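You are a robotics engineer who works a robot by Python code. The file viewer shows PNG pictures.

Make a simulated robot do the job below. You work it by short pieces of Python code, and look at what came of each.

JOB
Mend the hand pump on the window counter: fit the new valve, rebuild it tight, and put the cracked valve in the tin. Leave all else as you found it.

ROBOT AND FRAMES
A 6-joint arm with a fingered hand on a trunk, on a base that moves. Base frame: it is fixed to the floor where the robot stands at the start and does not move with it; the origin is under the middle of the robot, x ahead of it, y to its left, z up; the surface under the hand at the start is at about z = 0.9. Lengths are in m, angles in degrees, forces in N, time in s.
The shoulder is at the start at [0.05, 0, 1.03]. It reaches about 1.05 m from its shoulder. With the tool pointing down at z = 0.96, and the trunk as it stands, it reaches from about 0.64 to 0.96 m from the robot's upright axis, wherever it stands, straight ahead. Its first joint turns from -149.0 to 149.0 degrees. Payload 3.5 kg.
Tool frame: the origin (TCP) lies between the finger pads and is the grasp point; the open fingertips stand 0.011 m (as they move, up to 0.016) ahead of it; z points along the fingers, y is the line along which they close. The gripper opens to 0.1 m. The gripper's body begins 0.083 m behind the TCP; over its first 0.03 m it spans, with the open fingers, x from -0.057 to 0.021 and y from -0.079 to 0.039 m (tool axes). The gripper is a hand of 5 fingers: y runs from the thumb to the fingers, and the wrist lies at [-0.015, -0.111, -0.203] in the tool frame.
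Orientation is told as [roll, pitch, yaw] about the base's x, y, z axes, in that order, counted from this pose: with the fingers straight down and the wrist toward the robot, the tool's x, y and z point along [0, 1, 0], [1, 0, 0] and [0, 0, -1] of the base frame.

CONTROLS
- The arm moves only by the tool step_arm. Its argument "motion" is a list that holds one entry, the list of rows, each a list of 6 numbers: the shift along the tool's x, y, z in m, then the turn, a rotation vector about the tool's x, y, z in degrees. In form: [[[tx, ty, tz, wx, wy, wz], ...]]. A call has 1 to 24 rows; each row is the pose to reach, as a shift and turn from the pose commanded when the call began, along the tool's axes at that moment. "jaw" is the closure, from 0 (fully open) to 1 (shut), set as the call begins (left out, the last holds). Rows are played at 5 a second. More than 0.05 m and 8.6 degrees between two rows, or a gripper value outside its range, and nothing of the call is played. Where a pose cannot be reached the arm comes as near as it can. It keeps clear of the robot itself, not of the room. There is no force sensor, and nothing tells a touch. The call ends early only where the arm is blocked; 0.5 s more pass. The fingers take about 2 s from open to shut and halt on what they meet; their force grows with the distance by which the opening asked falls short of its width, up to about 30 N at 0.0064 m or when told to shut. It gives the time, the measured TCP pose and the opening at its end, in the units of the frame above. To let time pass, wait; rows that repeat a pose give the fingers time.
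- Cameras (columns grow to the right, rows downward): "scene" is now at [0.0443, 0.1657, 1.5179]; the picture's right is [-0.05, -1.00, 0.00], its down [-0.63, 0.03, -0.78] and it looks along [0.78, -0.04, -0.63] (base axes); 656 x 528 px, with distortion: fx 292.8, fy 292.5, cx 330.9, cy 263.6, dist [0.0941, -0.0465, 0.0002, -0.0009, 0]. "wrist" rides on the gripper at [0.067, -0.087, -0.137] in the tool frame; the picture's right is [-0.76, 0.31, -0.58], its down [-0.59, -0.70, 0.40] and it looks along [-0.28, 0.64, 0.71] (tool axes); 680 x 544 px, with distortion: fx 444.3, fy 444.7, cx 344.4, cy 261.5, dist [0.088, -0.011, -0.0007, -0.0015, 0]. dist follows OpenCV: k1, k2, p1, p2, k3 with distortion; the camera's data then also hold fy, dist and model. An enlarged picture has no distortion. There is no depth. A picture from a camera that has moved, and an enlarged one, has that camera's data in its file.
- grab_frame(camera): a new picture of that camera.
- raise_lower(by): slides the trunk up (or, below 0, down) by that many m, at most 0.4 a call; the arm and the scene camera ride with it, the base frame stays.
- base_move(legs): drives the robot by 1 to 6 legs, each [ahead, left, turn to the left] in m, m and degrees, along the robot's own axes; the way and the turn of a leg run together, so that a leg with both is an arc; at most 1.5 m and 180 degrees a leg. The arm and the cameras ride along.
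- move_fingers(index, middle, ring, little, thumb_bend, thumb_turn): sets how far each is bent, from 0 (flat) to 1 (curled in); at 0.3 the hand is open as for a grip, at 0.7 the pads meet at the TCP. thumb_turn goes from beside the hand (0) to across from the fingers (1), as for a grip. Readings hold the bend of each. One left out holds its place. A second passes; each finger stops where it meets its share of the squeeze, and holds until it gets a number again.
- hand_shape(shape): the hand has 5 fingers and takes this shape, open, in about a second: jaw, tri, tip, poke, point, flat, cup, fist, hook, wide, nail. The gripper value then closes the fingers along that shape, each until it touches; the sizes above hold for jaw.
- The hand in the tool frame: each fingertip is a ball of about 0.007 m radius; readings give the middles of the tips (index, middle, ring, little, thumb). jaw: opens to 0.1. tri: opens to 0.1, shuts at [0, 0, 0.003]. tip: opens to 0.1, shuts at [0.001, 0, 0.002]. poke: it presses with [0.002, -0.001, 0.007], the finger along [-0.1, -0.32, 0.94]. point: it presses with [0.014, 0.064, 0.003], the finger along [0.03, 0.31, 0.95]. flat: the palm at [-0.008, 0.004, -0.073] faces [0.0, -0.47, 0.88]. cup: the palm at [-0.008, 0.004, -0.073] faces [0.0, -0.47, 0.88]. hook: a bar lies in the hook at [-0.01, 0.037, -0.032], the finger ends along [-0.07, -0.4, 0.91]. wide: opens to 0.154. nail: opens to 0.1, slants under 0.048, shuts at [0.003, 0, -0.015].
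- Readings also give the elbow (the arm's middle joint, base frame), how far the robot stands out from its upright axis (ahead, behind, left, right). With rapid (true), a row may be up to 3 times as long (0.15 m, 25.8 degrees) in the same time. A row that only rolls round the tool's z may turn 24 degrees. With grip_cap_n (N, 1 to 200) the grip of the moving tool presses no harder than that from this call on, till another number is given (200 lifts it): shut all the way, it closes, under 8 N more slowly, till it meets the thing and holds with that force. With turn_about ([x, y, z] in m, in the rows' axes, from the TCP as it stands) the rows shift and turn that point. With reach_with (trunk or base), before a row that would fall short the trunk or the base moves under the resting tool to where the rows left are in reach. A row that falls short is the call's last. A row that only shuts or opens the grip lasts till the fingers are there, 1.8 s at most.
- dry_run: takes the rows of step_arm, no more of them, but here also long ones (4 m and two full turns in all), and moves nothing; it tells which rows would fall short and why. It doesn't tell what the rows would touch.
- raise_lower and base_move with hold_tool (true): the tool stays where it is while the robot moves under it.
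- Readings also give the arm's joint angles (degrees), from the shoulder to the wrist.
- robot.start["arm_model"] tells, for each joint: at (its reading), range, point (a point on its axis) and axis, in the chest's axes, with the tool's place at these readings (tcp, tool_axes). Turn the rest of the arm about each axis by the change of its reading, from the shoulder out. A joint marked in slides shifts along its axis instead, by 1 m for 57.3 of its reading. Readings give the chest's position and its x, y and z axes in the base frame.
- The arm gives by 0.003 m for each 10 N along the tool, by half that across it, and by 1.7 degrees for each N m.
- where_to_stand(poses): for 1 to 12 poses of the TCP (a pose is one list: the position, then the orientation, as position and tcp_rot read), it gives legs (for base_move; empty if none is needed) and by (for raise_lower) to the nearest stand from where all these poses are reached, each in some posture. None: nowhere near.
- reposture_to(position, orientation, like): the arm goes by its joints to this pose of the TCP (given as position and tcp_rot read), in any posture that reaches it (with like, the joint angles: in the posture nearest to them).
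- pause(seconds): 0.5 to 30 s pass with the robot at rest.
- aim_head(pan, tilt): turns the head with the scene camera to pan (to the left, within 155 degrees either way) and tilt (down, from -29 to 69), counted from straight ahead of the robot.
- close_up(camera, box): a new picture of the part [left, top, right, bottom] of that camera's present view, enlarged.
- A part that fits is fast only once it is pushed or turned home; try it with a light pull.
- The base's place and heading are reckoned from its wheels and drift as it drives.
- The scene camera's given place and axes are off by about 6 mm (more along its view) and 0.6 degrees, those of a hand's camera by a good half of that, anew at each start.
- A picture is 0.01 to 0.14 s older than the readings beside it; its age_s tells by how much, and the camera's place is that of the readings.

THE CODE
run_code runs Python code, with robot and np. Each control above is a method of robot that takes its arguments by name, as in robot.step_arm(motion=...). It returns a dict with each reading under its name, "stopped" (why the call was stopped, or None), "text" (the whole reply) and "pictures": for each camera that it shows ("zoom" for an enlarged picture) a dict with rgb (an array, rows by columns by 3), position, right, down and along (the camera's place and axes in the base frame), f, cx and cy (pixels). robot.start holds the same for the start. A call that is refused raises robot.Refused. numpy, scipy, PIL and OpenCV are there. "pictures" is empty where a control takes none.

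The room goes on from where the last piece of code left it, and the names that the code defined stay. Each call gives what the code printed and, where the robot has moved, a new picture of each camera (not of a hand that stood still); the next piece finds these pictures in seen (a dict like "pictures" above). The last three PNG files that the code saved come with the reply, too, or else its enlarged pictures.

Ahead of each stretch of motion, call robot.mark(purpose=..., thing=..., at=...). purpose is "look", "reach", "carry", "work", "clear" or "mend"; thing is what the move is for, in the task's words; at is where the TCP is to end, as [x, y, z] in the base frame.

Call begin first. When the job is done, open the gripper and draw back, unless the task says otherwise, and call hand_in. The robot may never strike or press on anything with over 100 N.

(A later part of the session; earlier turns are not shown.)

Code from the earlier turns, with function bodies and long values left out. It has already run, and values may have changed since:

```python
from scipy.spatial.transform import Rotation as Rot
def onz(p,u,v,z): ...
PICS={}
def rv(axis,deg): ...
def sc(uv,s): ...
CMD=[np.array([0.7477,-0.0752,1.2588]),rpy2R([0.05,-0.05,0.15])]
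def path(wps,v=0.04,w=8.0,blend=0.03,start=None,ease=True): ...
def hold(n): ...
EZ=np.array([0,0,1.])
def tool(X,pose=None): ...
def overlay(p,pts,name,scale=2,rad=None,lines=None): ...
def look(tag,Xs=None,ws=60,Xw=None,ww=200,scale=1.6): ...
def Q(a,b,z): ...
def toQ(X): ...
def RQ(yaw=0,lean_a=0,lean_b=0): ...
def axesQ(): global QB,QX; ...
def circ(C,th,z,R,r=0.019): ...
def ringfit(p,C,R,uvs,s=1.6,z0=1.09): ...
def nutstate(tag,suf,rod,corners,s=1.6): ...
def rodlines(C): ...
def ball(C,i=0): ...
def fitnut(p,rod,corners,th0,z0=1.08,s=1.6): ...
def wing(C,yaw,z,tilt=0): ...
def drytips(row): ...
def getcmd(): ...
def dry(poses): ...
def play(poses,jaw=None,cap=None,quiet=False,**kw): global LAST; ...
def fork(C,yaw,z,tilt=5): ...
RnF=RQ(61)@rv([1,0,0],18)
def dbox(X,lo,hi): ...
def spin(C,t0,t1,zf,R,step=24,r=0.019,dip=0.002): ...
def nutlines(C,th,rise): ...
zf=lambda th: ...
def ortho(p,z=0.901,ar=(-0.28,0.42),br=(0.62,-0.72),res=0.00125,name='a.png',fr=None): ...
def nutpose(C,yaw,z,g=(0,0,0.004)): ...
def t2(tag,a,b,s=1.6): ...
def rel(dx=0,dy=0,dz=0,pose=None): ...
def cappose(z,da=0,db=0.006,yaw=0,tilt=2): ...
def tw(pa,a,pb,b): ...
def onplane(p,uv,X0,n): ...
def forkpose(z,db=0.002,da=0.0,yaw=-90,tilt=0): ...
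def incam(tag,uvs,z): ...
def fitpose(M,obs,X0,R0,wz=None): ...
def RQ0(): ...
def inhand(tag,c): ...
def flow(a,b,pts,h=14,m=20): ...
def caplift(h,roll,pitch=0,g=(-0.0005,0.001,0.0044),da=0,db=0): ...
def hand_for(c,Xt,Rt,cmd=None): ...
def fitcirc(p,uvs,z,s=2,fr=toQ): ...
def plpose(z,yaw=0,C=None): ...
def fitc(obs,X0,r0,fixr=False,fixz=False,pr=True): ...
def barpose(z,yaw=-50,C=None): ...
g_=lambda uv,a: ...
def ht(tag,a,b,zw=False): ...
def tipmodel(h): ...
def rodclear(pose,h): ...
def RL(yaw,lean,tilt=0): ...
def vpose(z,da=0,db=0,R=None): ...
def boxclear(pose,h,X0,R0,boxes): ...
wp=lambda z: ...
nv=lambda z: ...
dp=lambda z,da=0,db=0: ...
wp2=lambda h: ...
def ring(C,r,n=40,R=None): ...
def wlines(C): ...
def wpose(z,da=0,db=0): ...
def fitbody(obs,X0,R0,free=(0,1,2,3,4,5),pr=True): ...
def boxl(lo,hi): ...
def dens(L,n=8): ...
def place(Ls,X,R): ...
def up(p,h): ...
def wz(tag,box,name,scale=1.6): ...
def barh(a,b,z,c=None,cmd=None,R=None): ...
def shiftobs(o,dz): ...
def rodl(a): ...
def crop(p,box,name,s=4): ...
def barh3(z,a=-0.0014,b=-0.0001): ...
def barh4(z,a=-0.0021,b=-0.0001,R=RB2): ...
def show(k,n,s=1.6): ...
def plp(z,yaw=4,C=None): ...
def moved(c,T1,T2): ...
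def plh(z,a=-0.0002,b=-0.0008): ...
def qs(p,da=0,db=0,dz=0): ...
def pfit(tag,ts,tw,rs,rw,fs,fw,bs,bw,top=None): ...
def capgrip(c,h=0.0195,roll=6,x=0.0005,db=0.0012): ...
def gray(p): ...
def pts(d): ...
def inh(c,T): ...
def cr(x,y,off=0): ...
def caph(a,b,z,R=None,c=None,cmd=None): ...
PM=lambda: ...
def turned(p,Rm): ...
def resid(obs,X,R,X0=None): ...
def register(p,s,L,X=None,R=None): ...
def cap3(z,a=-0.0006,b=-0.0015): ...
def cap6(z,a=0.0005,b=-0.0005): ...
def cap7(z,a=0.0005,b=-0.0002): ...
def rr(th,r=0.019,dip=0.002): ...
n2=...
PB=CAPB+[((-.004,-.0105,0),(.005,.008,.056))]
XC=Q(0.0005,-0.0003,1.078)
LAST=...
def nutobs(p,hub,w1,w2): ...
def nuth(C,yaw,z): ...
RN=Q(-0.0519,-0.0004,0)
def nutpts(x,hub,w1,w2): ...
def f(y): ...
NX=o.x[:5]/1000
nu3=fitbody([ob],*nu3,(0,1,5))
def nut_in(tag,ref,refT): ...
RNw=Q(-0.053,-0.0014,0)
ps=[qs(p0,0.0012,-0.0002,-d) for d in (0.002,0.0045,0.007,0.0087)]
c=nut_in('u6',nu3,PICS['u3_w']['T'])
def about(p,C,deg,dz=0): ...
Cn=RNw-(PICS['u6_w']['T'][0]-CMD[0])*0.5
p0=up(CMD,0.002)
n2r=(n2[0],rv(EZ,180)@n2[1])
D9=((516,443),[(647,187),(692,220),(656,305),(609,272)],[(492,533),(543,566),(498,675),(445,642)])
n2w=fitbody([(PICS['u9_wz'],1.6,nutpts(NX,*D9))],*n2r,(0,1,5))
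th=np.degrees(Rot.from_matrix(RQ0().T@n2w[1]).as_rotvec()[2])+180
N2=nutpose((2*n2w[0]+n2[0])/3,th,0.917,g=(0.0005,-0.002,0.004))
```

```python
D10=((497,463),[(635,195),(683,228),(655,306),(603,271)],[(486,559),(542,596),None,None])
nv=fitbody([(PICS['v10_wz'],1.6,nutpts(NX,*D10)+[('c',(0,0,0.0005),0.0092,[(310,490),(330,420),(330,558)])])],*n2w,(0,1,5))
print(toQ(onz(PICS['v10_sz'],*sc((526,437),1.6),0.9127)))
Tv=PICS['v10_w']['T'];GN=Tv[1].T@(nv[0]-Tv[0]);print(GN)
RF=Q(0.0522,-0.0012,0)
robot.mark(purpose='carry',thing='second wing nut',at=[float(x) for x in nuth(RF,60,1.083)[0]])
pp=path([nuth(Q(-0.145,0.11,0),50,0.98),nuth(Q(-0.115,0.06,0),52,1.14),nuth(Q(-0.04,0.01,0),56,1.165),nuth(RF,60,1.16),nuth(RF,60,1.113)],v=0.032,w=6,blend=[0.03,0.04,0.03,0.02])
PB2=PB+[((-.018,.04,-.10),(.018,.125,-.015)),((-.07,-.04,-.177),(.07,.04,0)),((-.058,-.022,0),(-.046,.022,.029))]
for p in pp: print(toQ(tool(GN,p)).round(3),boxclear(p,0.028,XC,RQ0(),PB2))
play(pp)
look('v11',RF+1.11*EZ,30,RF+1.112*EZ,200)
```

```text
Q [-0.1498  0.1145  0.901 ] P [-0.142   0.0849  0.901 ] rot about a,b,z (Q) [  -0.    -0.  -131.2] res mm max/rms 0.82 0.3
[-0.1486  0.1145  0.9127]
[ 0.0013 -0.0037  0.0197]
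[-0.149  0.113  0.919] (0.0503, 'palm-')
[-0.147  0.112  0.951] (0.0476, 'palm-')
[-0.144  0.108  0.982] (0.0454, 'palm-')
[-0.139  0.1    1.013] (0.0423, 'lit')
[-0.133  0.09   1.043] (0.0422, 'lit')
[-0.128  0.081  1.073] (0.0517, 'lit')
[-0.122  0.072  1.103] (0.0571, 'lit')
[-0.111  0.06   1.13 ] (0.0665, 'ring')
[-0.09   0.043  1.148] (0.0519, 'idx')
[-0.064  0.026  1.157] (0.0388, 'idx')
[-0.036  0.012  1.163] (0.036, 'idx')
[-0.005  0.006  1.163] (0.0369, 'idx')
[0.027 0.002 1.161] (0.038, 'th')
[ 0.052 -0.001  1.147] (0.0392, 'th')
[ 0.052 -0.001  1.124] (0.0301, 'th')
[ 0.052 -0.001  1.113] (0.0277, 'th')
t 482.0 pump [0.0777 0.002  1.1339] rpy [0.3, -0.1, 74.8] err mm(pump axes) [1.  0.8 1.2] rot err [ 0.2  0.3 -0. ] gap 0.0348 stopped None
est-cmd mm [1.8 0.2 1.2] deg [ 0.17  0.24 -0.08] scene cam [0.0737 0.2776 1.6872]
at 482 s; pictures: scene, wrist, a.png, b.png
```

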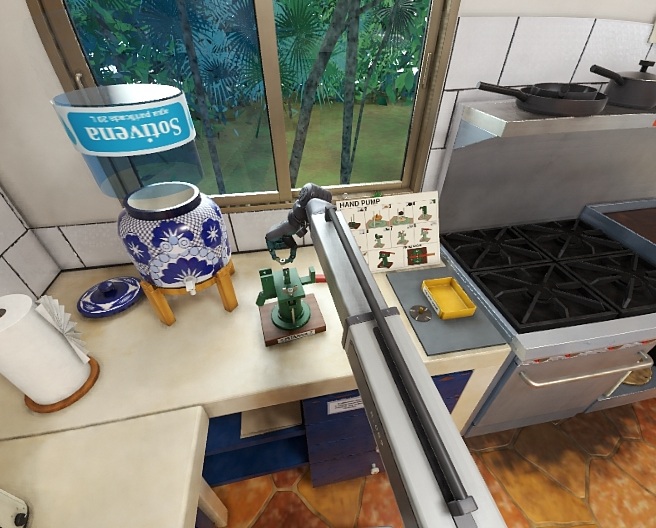

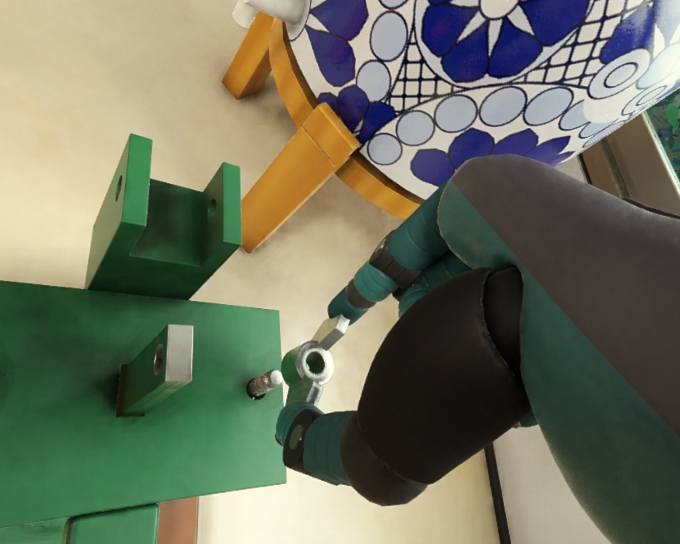

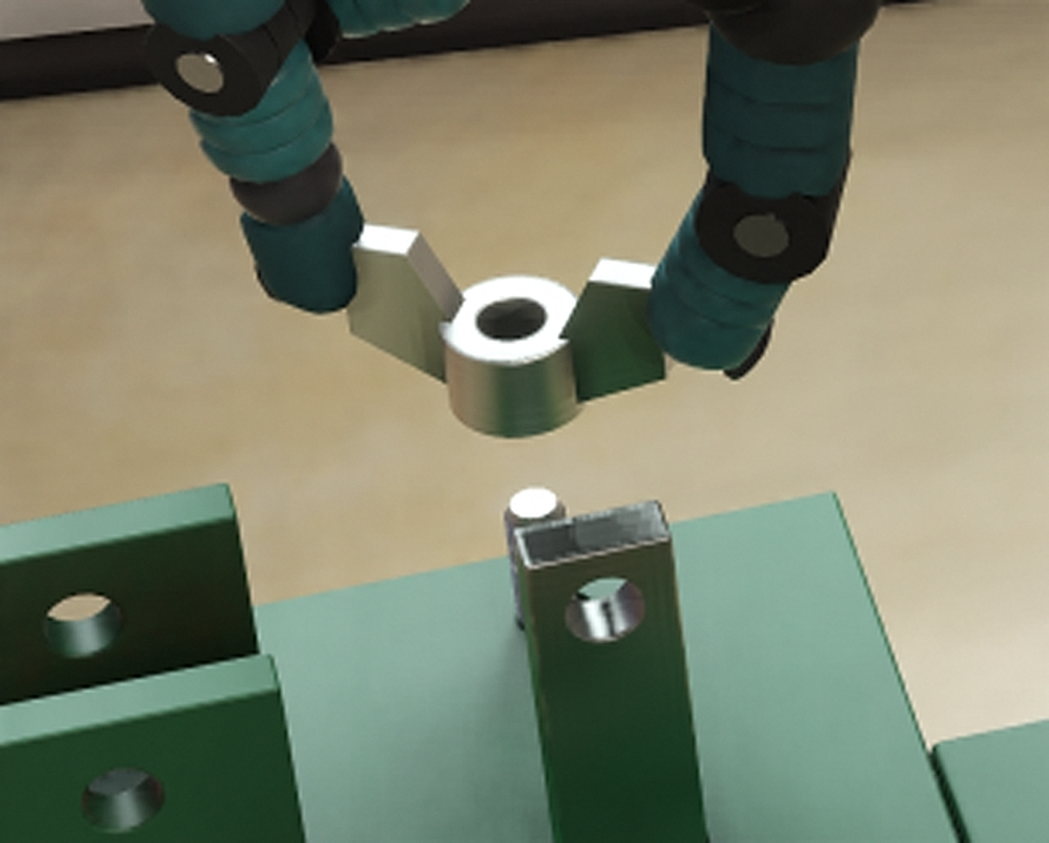

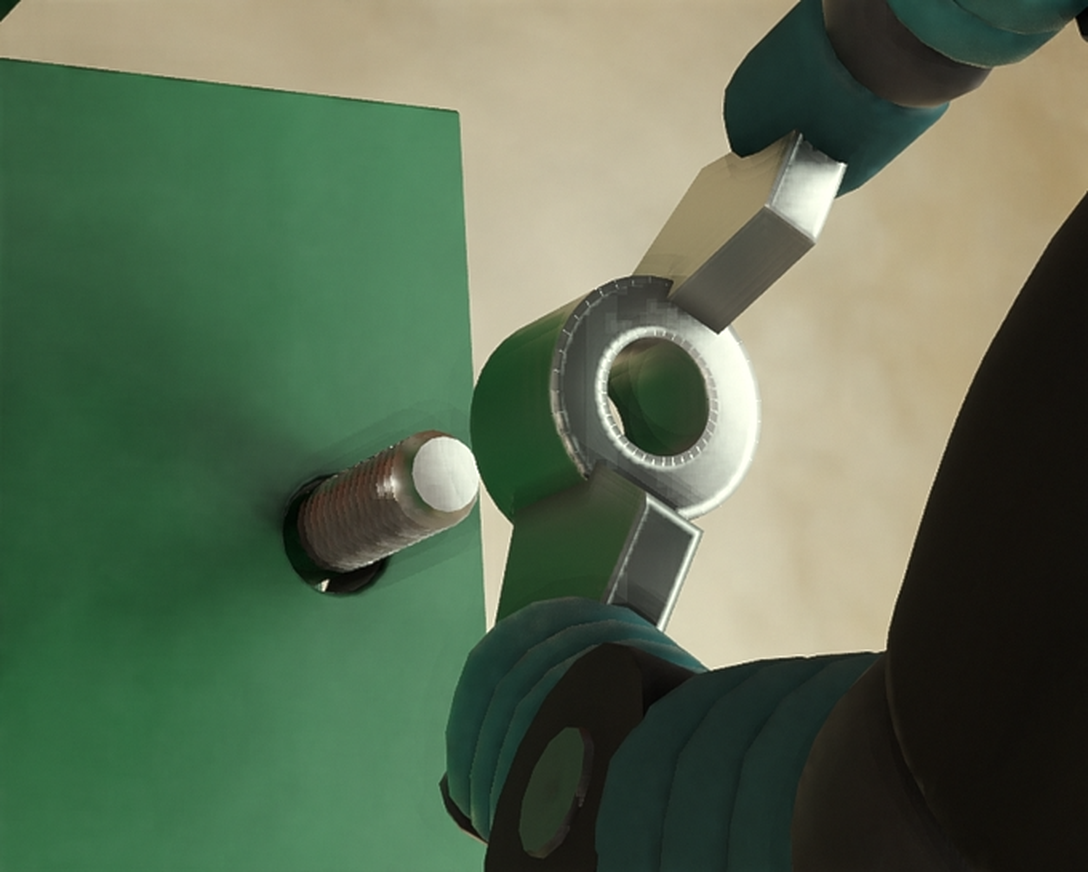

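```python
nv11=moved(nv,Tv,PICS['v11_w']['T'])
ow_=(PICS['v11_wz'],1.6,nutpts(NX,(657,397),[(798,130),(846,165),(816,241),(765,206)],[(646,494),(703,531),None,None])+[('c',(0,0,0.0005),0.0092,[(470,420),(490,358),(490,490)])])
os_=(PICS['v11_sz'],1.6,[('p',(0,0,NX[3]),(511,318)),('c',(0,0,0.0005),0.0088,[(515,437),(470,425),(565,422)])])
a=fitbody([ow_],*nv11,(0,1,5));b=fitbody([os_],*nv11,(0,1))
rw=onz(PICS['v11_wz'],*sc((445,473),1.6),1.0965);rs=onz(PICS['v11_sz'],*sc((533,503),1.6),1.0965)
print('rod',toQ(rw),toQ(rs),'miss w',toQ(rw)-toQ(a[0]),'miss s',toQ(rs)-toQ(b[0]));nv11=a;RFw=rw*[1,1,0]
```

```text
Q [ 0.0539 -0.0011  1.1142] P [ 0.0758 -0.0014  1.1142] rot about a,b,z (Q) [  -0.16    0.37 -121.28] res mm max/rms 0.81 0.31
Q [ 0.0528 -0.0011  1.1142] P [ 0.0746 -0.0016  1.1142] rot about a,b,z (Q) [  -0.16    0.37 -120.94] res mm max/rms 0.45 0.22
rod [0.0521 0.     1.0965] [ 0.0526 -0.0008  1.0965] miss w [-0.0018  0.0011 -0.0177] miss s [-0.0002  0.0003 -0.0177]
at 482 s; pictures: none, as the robot has not moved
```

```python
p0=(CMD[0].copy(),CMD[1].copy())
play(path([qs(p0,-0.0013,0.0007,-0.0140)],v=0.006))
look('v12',RF+1.10*EZ,22,RF+1.105*EZ,200)
c=nut_in('v12',nv11,PICS['v11_w']['T']);d=toQ(RFw)-toQ(c[0]);print('nut',toQ(c[0]),'miss',d[:2])
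L=[ring(RFw+z*EZ,.0035) for z in (1.078,1.0965)]+[ring(c[0],.009),ring(c[0],.0042),ring(c[0]+.0117*EZ,.0042)]
overlay(PICS['v12_wz'],[],'b.png',1.6,lines=L);overlay(PICS['v12_sz'],[],'a.png',1.6,lines=L)
```

```text
t 482.9 pump [0.0762 0.0036 1.1185] rpy [0.3, -0.1, 74.8] err mm(pump axes) [ 1.   1.9 -0.2] rot err [ 0.2  0.3 -0. ] gap 0.0348 stopped None
est-cmd mm [ 1.3  1.5 -0.2] deg [ 0.18  0.19 -0.05] scene cam [0.0736 0.2776 1.6872]
nut [0.0522 0.001  1.0988] miss [-0.0002 -0.001 ]
at 483 s; pictures: scene, wrist, b.png, a.png
```

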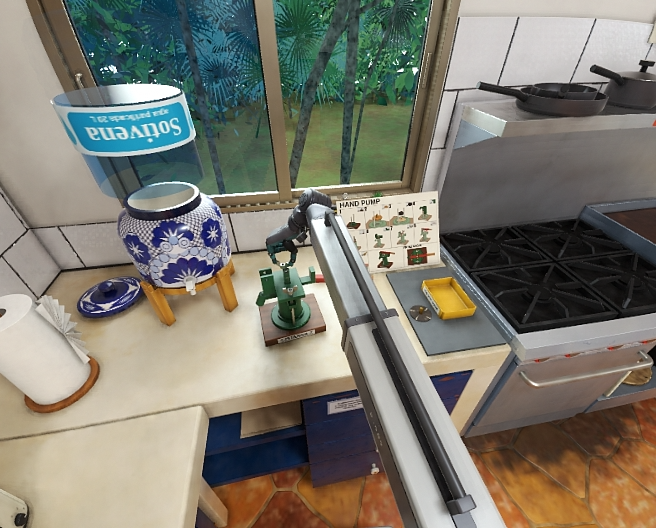

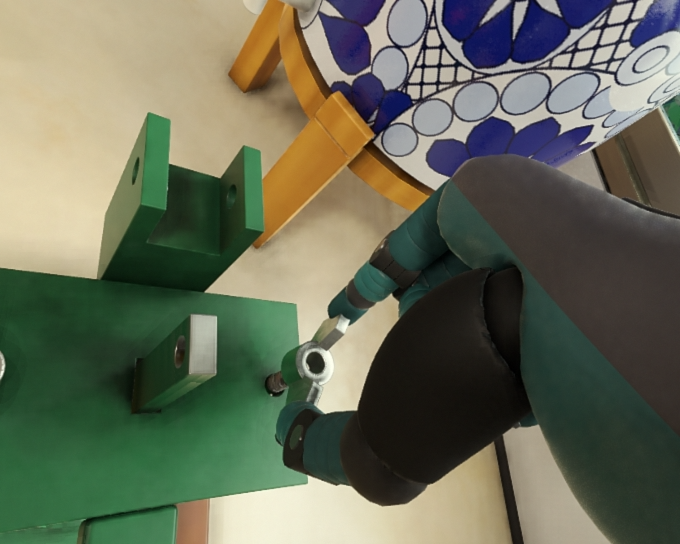

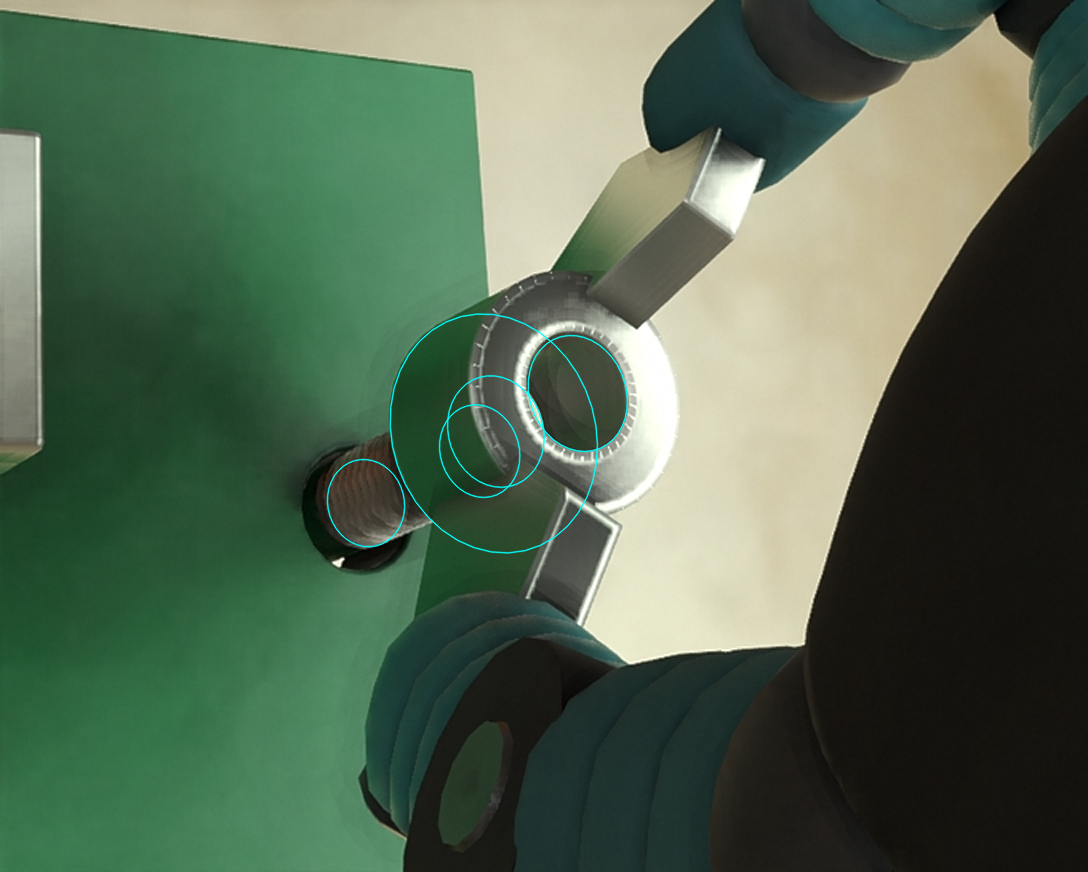

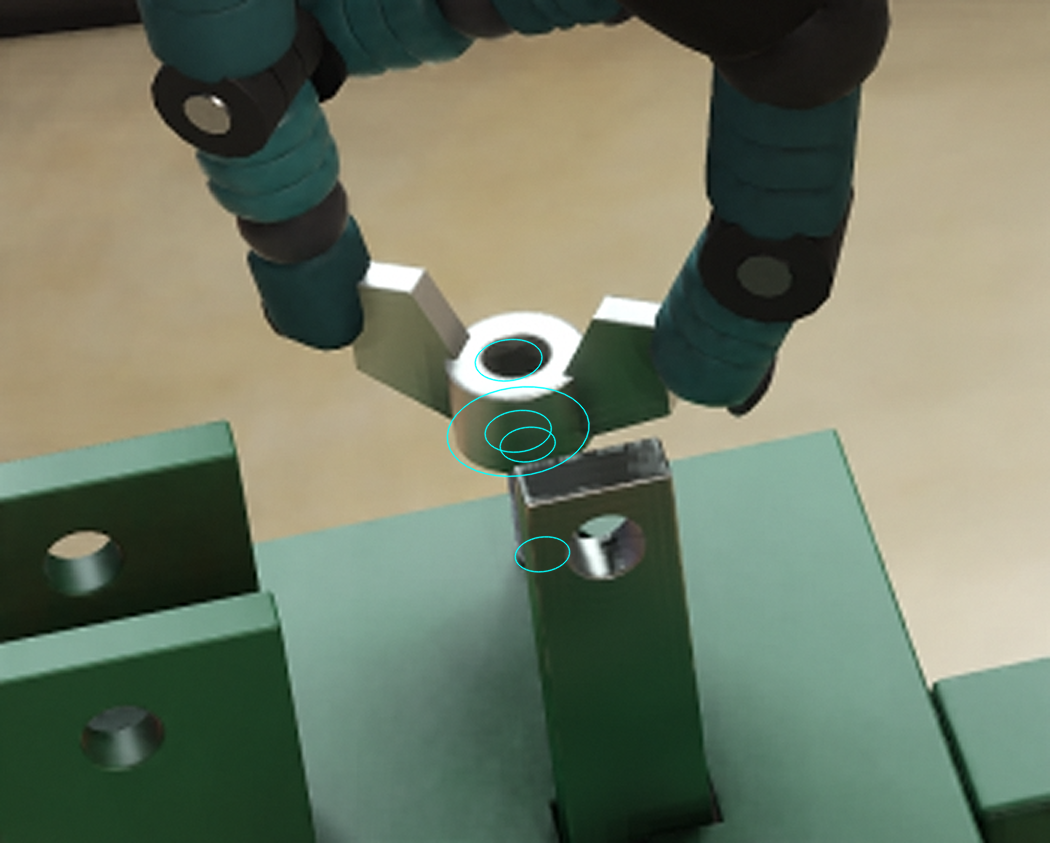

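```python
p0=(CMD[0].copy(),CMD[1].copy())
play([qs(p0,-0.0002,-0.0006,-d) for d in (0.0005,0.002,0.004,0.006,0.008)])
look('v13',RF+1.10*EZ,22,RF+1.10*EZ,200)
c=nut_in('v13',nv11,PICS['v11_w']['T']);print('nut',toQ(c[0]))
```

```text
t 484.2 pump [0.0749 0.0018 1.1106] rpy [0.0, -0.1, 74.6] err mm(pump axes) [-0.3  0.6 -0.1] rot err [ 0.1 -0.  -0.2] gap 0.0348 stopped None
est-cmd mm [ 0.4 -0.1 -0.1] deg [ 0.12  0.03 -0.19] scene cam [0.0736 0.2776 1.6872]
nut [ 0.051  -0.0012  1.0909]
at 484 s; pictures: scene, wrist, a.png, b.png
```

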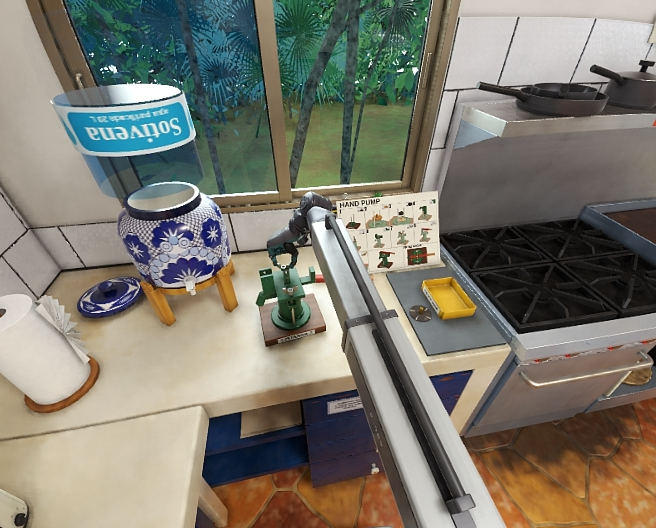

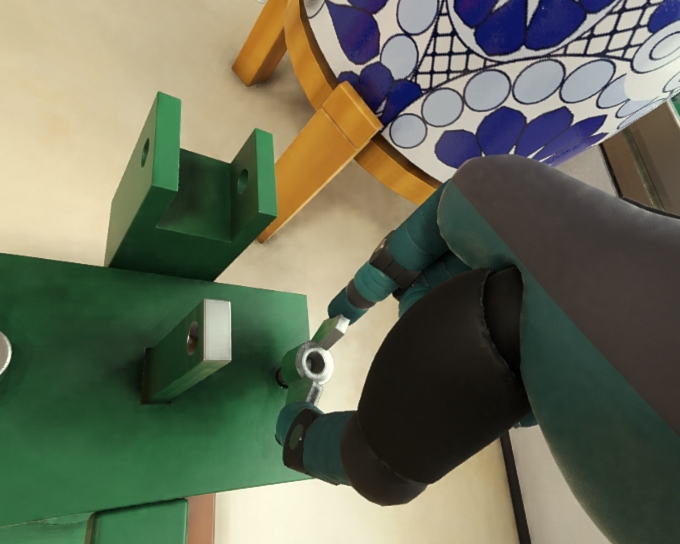

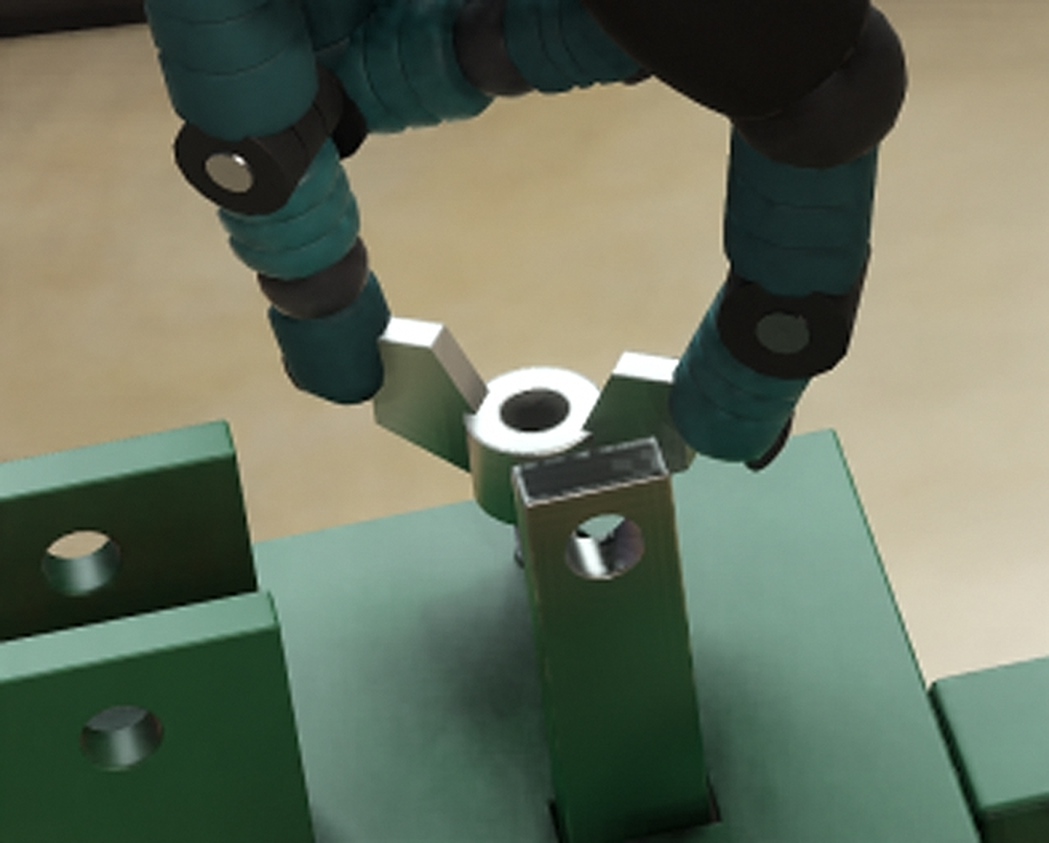

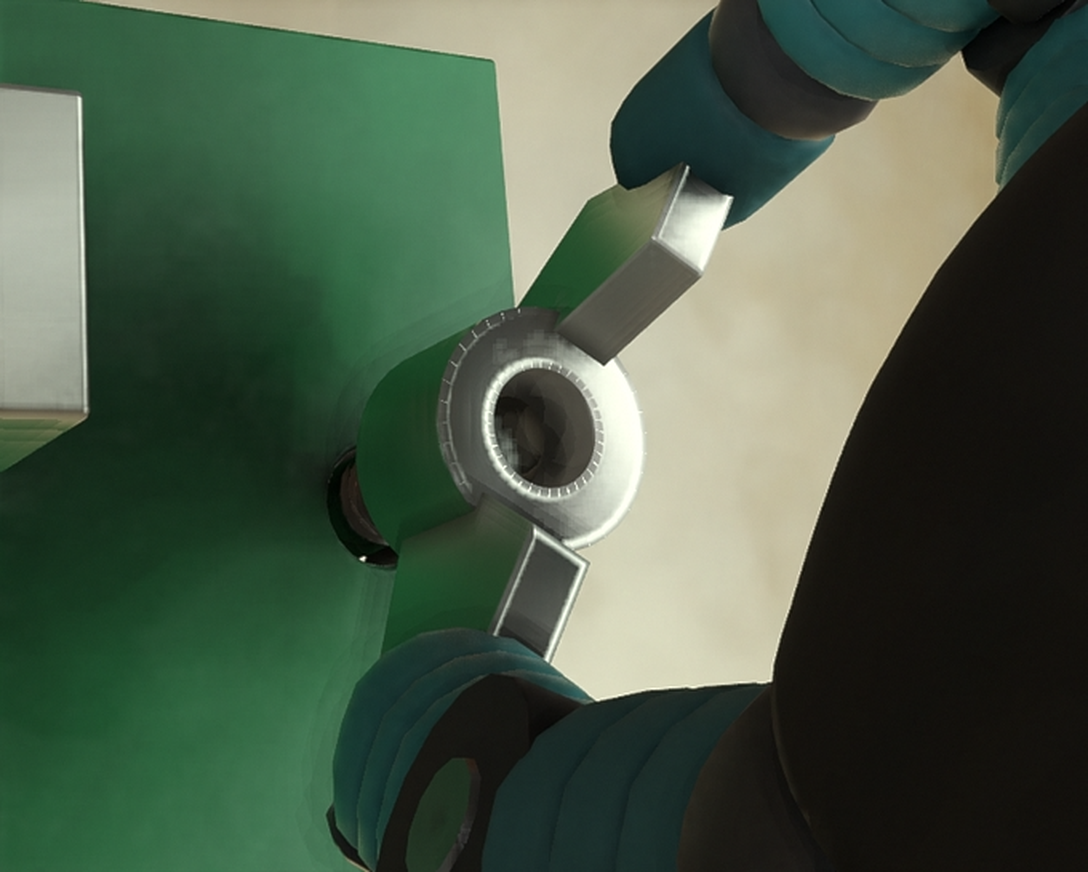

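```python
p0=(CMD[0].copy(),CMD[1].copy())
ps=[qs(p0,0.0006,0.0006,-d) for d in (0.002,0.0045,0.007,0.0088)]
robot.mark(purpose='work',thing='far wing nut',at=[float(x) for x in ps[-1][0]])
ps+=[about(ps[-1],RFw,-d,-0.0001*d/20) for d in (4,11,17,20)]
play(ps)
look('v14',RF+1.10*EZ,22,RF+1.095*EZ,200)
```

```text
t 486.2 pump [0.0763 0.0017 1.1037] rpy [0.3, -0.1, 55.0] err mm(pump axes) [-0.1  0.7  1.9] rot err [0.3 0.2 0.2] gap 0.0348 stopped None
est-cmd mm [0.6 0.8 2.1] deg [0.23 0.18 0.19] scene cam [0.0728 0.2773 1.6872]
at 486 s; pictures: scene, wrist, a.png, b.png
```

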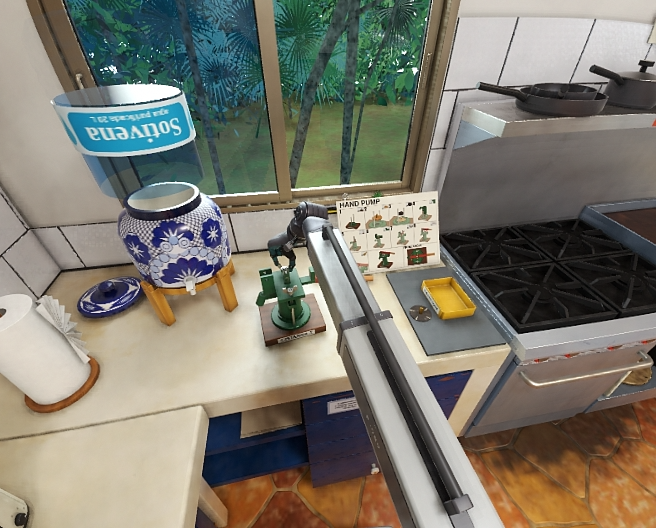

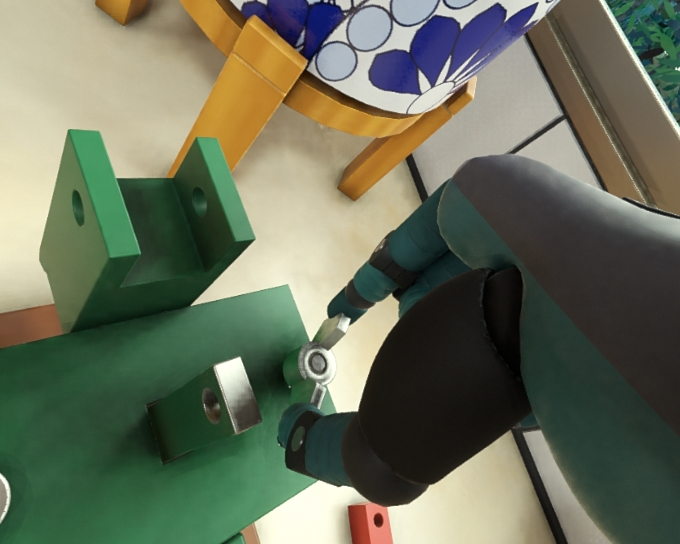

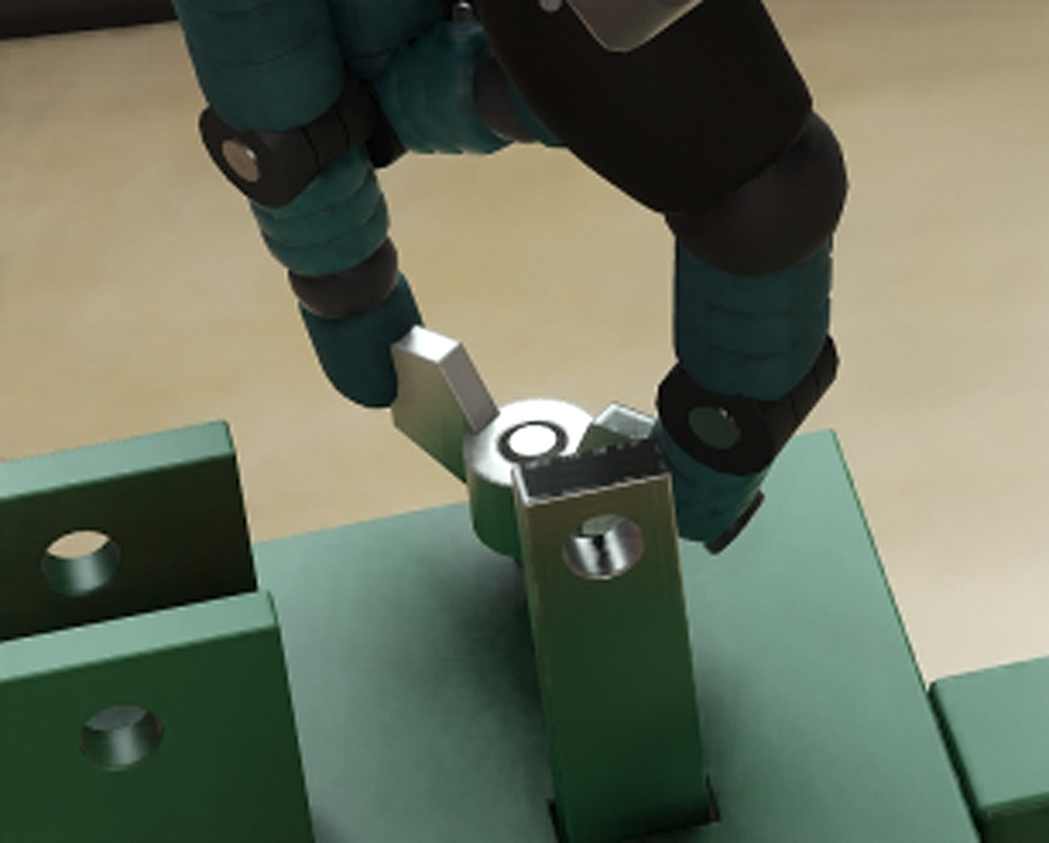

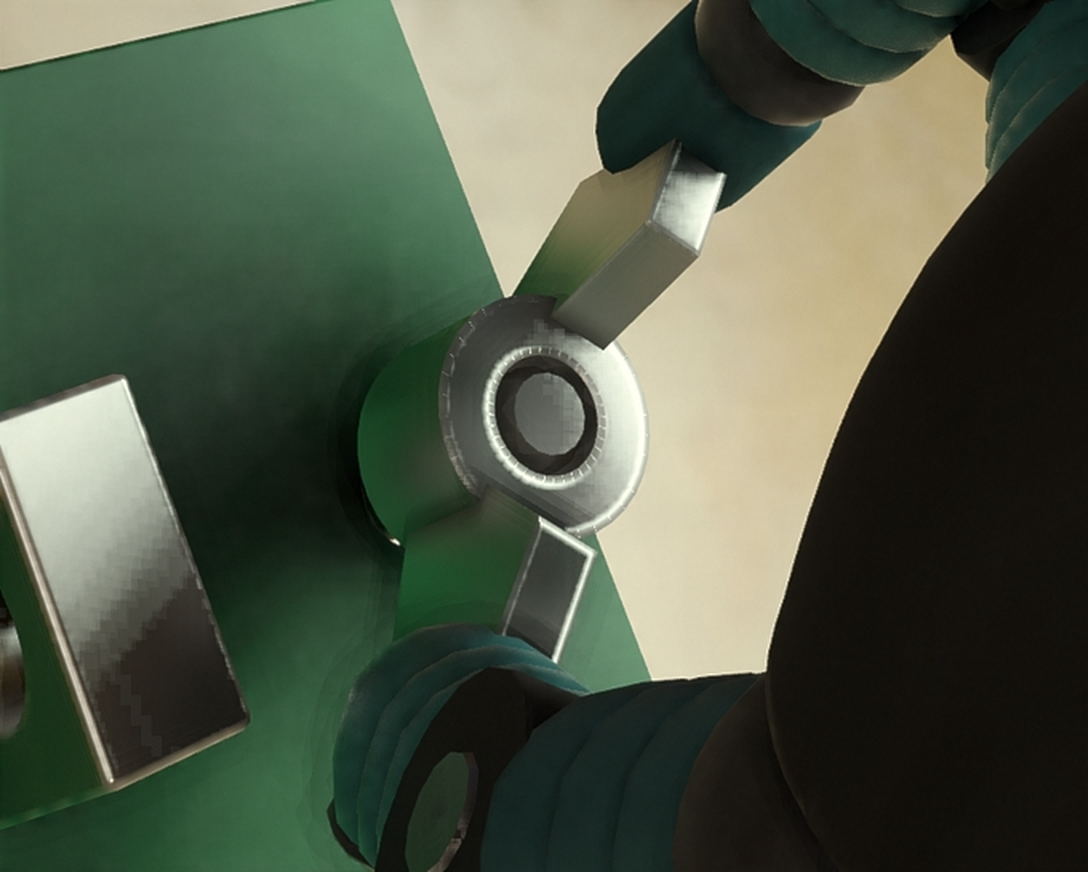

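```python
RFc=RF-0.0008*QX
ent=circ(RFc,125,1.0947,RnF,0.018)
robot.mark(purpose='reach',thing='far wing nut',at=[float(x) for x in ent[0]])
p0=up(CMD,0.002)
r=play([p0]*4,jaw=0.42);print(r['finger_gap'])
assert r['finger_gap']>0.05
hov=circ(RFc,125,1.150,RnF,0.018)
r=play(path([up(p0,0.05),hov],v=0.025,blend=0.02))
LAST=robot.hand_shape(shape='point');print(LAST['clock'],LAST['bend'],LAST['fingertips'])
T=look('t1',Xs=RF+1.10*EZ,ws=40,Xw=RF+1.10*EZ,ww=200)
overlay(PICS['t1_sz'],[],'c.png',1.6,lines=nutlines(RF,40,0.005)+nutlines(RN,89,0.005))
```

```text
t 487.4 pump [0.0763 0.0024 1.1027] rpy [0.2, -0.1, 55.0] err mm(pump axes) [-0.1  1.4 -1.1] rot err [0.2 0.1 0.2] gap 0.0616 stopped None
0.0616
t 489.2 pump [ 0.05   -0.0502  1.1648] rpy [-0.2, 17.7, 73.1] err mm(pump axes) [ 0.4 -0.5 -0.9] rot err [ 0.2 -0.3  0.1] gap 0.0599 stopped None
490.8 [0.25, 0.98, 0.98, 0.96, 0.99, 0.6] [[0.0145, 0.0634, -0.0045], [-0.0102, -0.0184, -0.0419], [-0.0224, -0.0207, -0.0484], [-0.035, -0.0182, -0.0489], [0.0185, 0.0312, -0.0234]]
est-cmd mm [-0.3 -0.2  0.1] deg [ 0.2  -0.26 -0.01] scene cam [0.0735 0.2775 1.6872]
at 491 s; pictures: scene, wrist, a.png, b.png, c.png
```

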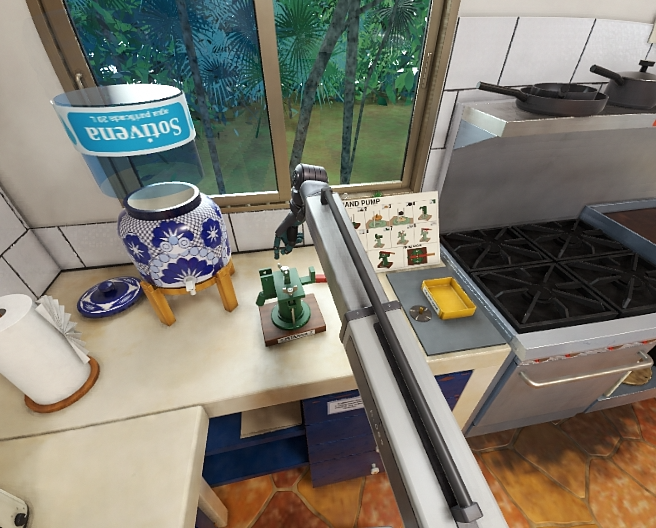

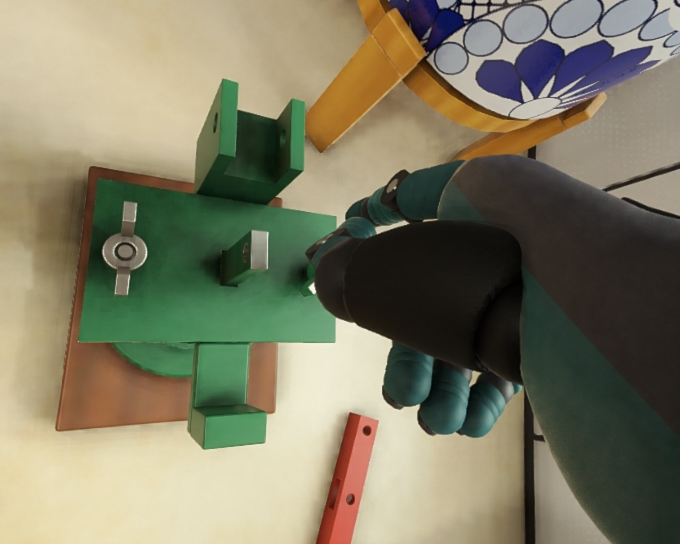

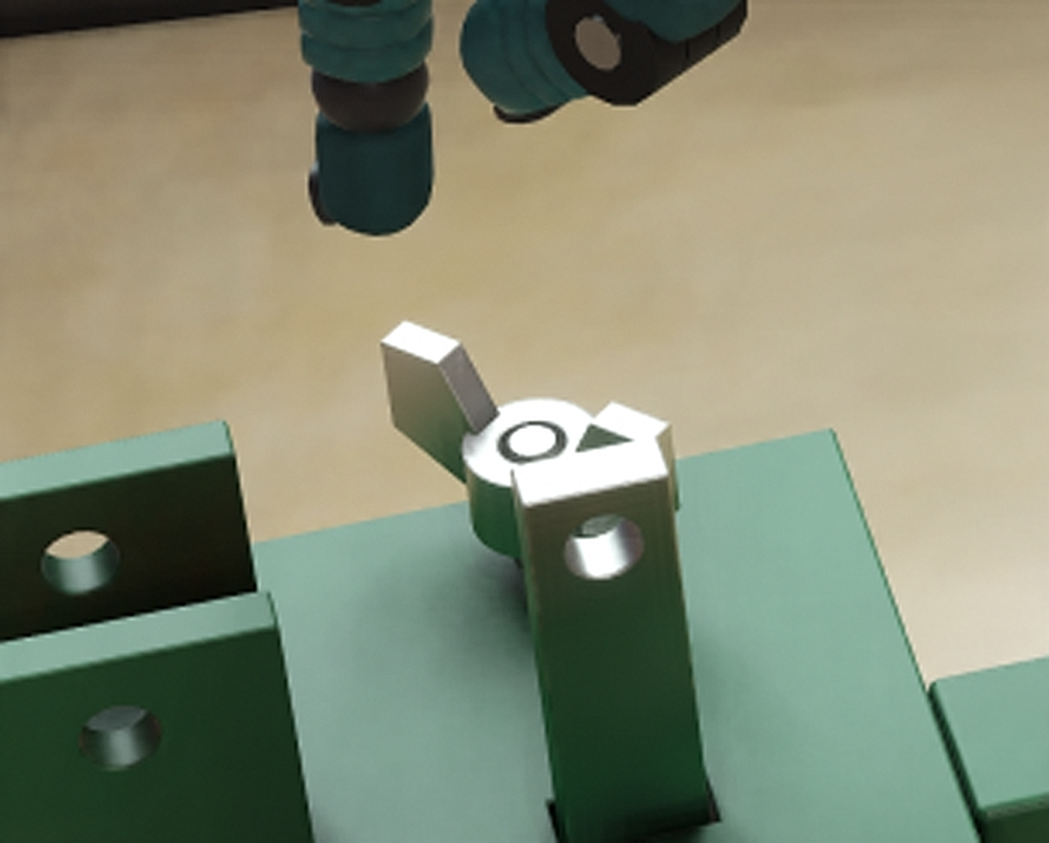

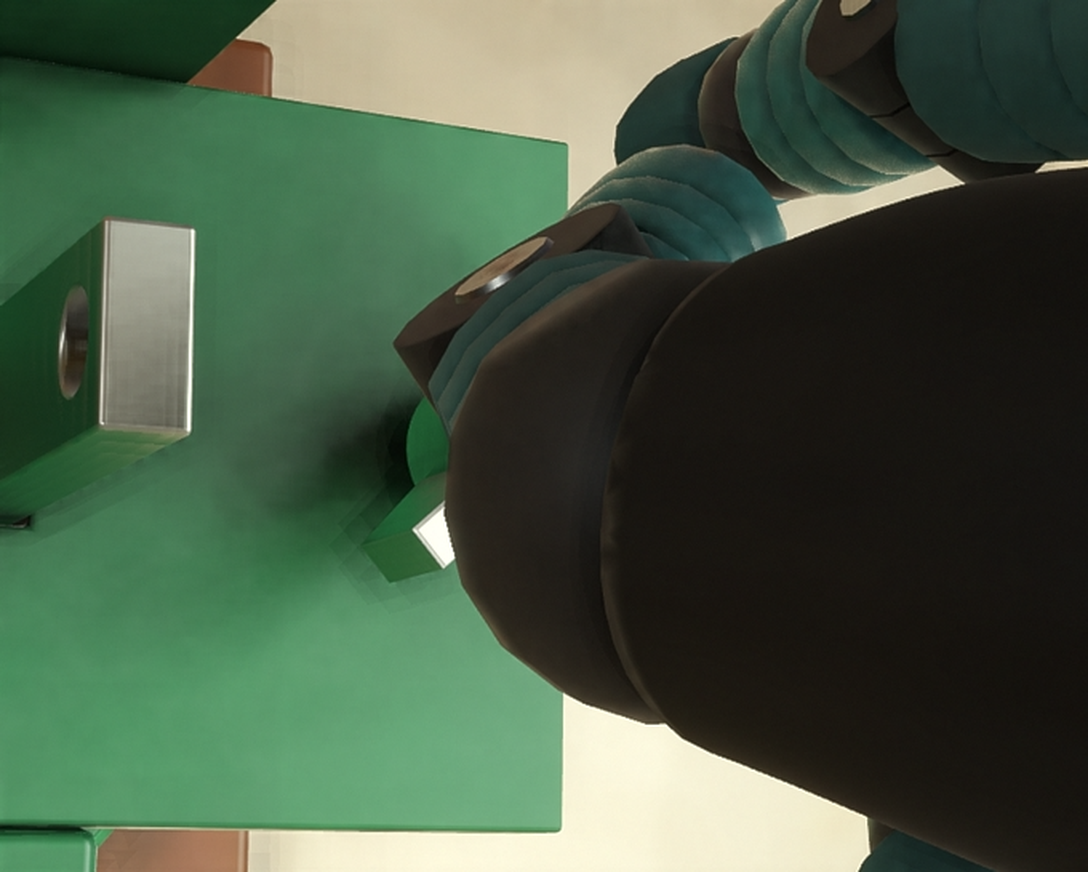

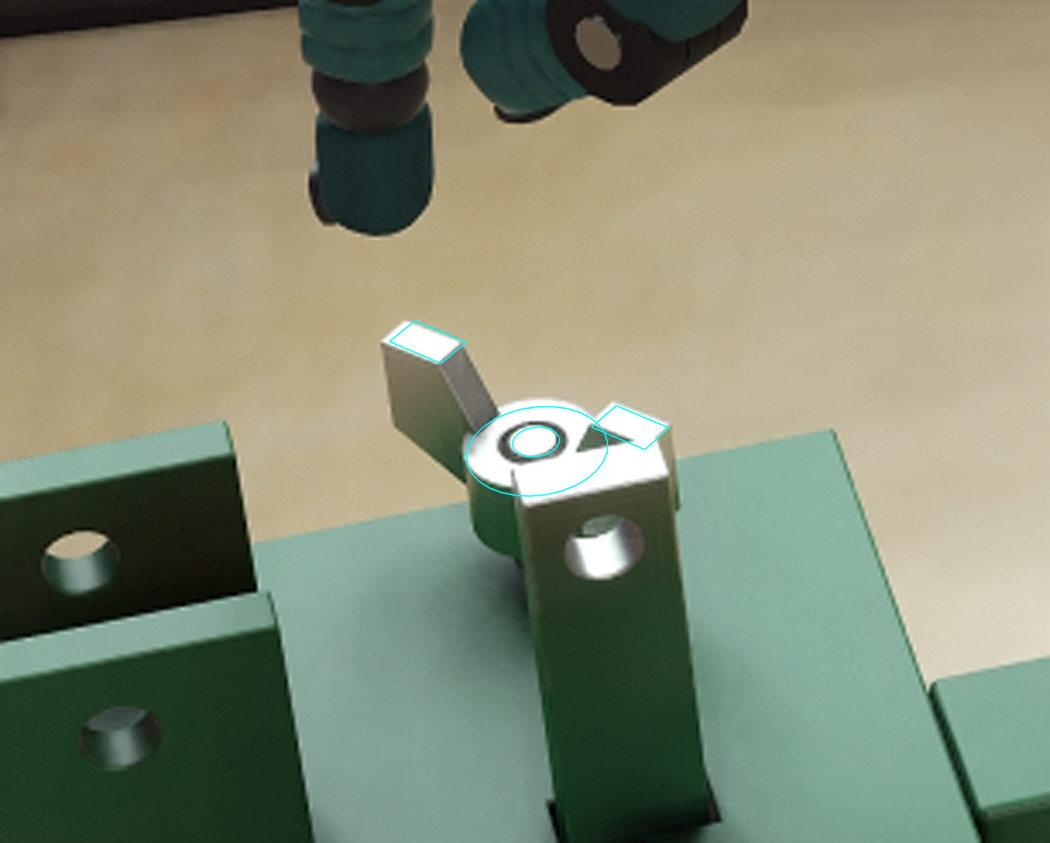

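```python
zf=lambda th:1.0897+min(0.005,max(0,0.005-0.00125*(73-th)/360))
ps=path([circ(RFc,122,1.105,RnF,0.018),circ(RFc,112,1.0947,RnF,0.018)],v=0.014,blend=0.004,ease=False)
r=play(ps,jaw=0.0,cap=10);ball(RF)
robot.mark(purpose='work',thing='far wing nut',at=[float(x) for x in circ(RFc,-647,zf(-647),RnF,0.0175)[0]])
ps=spin(RFc,112,-600,zf,RnF,r=0.0175,dip=0.0007)
print(len(ps))
r=play(ps);ball(RF)
T=look('t2',Xs=RF+1.10*EZ,ws=40,Xw=RF+1.10*EZ,ww=200)
overlay(PICS['t2_sz'],[],'c.png',1.6,lines=nutlines(RF,-633,0.0027))
```

```text
t 492.0 pump [ 0.0525 -0.0468  1.1095] rpy [-0.1, 17.8, 73.0] err mm(pump axes) [-0.4  0.5 -0.9] rot err [ 0.2 -0.1 -0.1] gap 0.0 stopped None
  tip [ 0.0139  0.0628 -0.003 ] theta 113 r 0.0181 z 1.0938 err [0.5 0.6 0.7]
30
t 499.4 pump [ 0.0497 -0.0506  1.1079] rpy [0.1, 18.0, 73.2] err mm(pump axes) [-1.8 -0.9 -0.1] rot err [0.  0.1 0.1] gap 0.0 stopped None
  tip [ 0.0157  0.0626 -0.0039] theta 124 r 0.0187 z 1.0924 err [ 1.2 -1.4  0.6]
est-cmd mm [-0.8 -0.9 -0.4] deg [0.03 0.08 0.16] scene cam [0.0731 0.2773 1.6872]
at 500 s; pictures: scene, wrist, a.png, b.png, c.png
```

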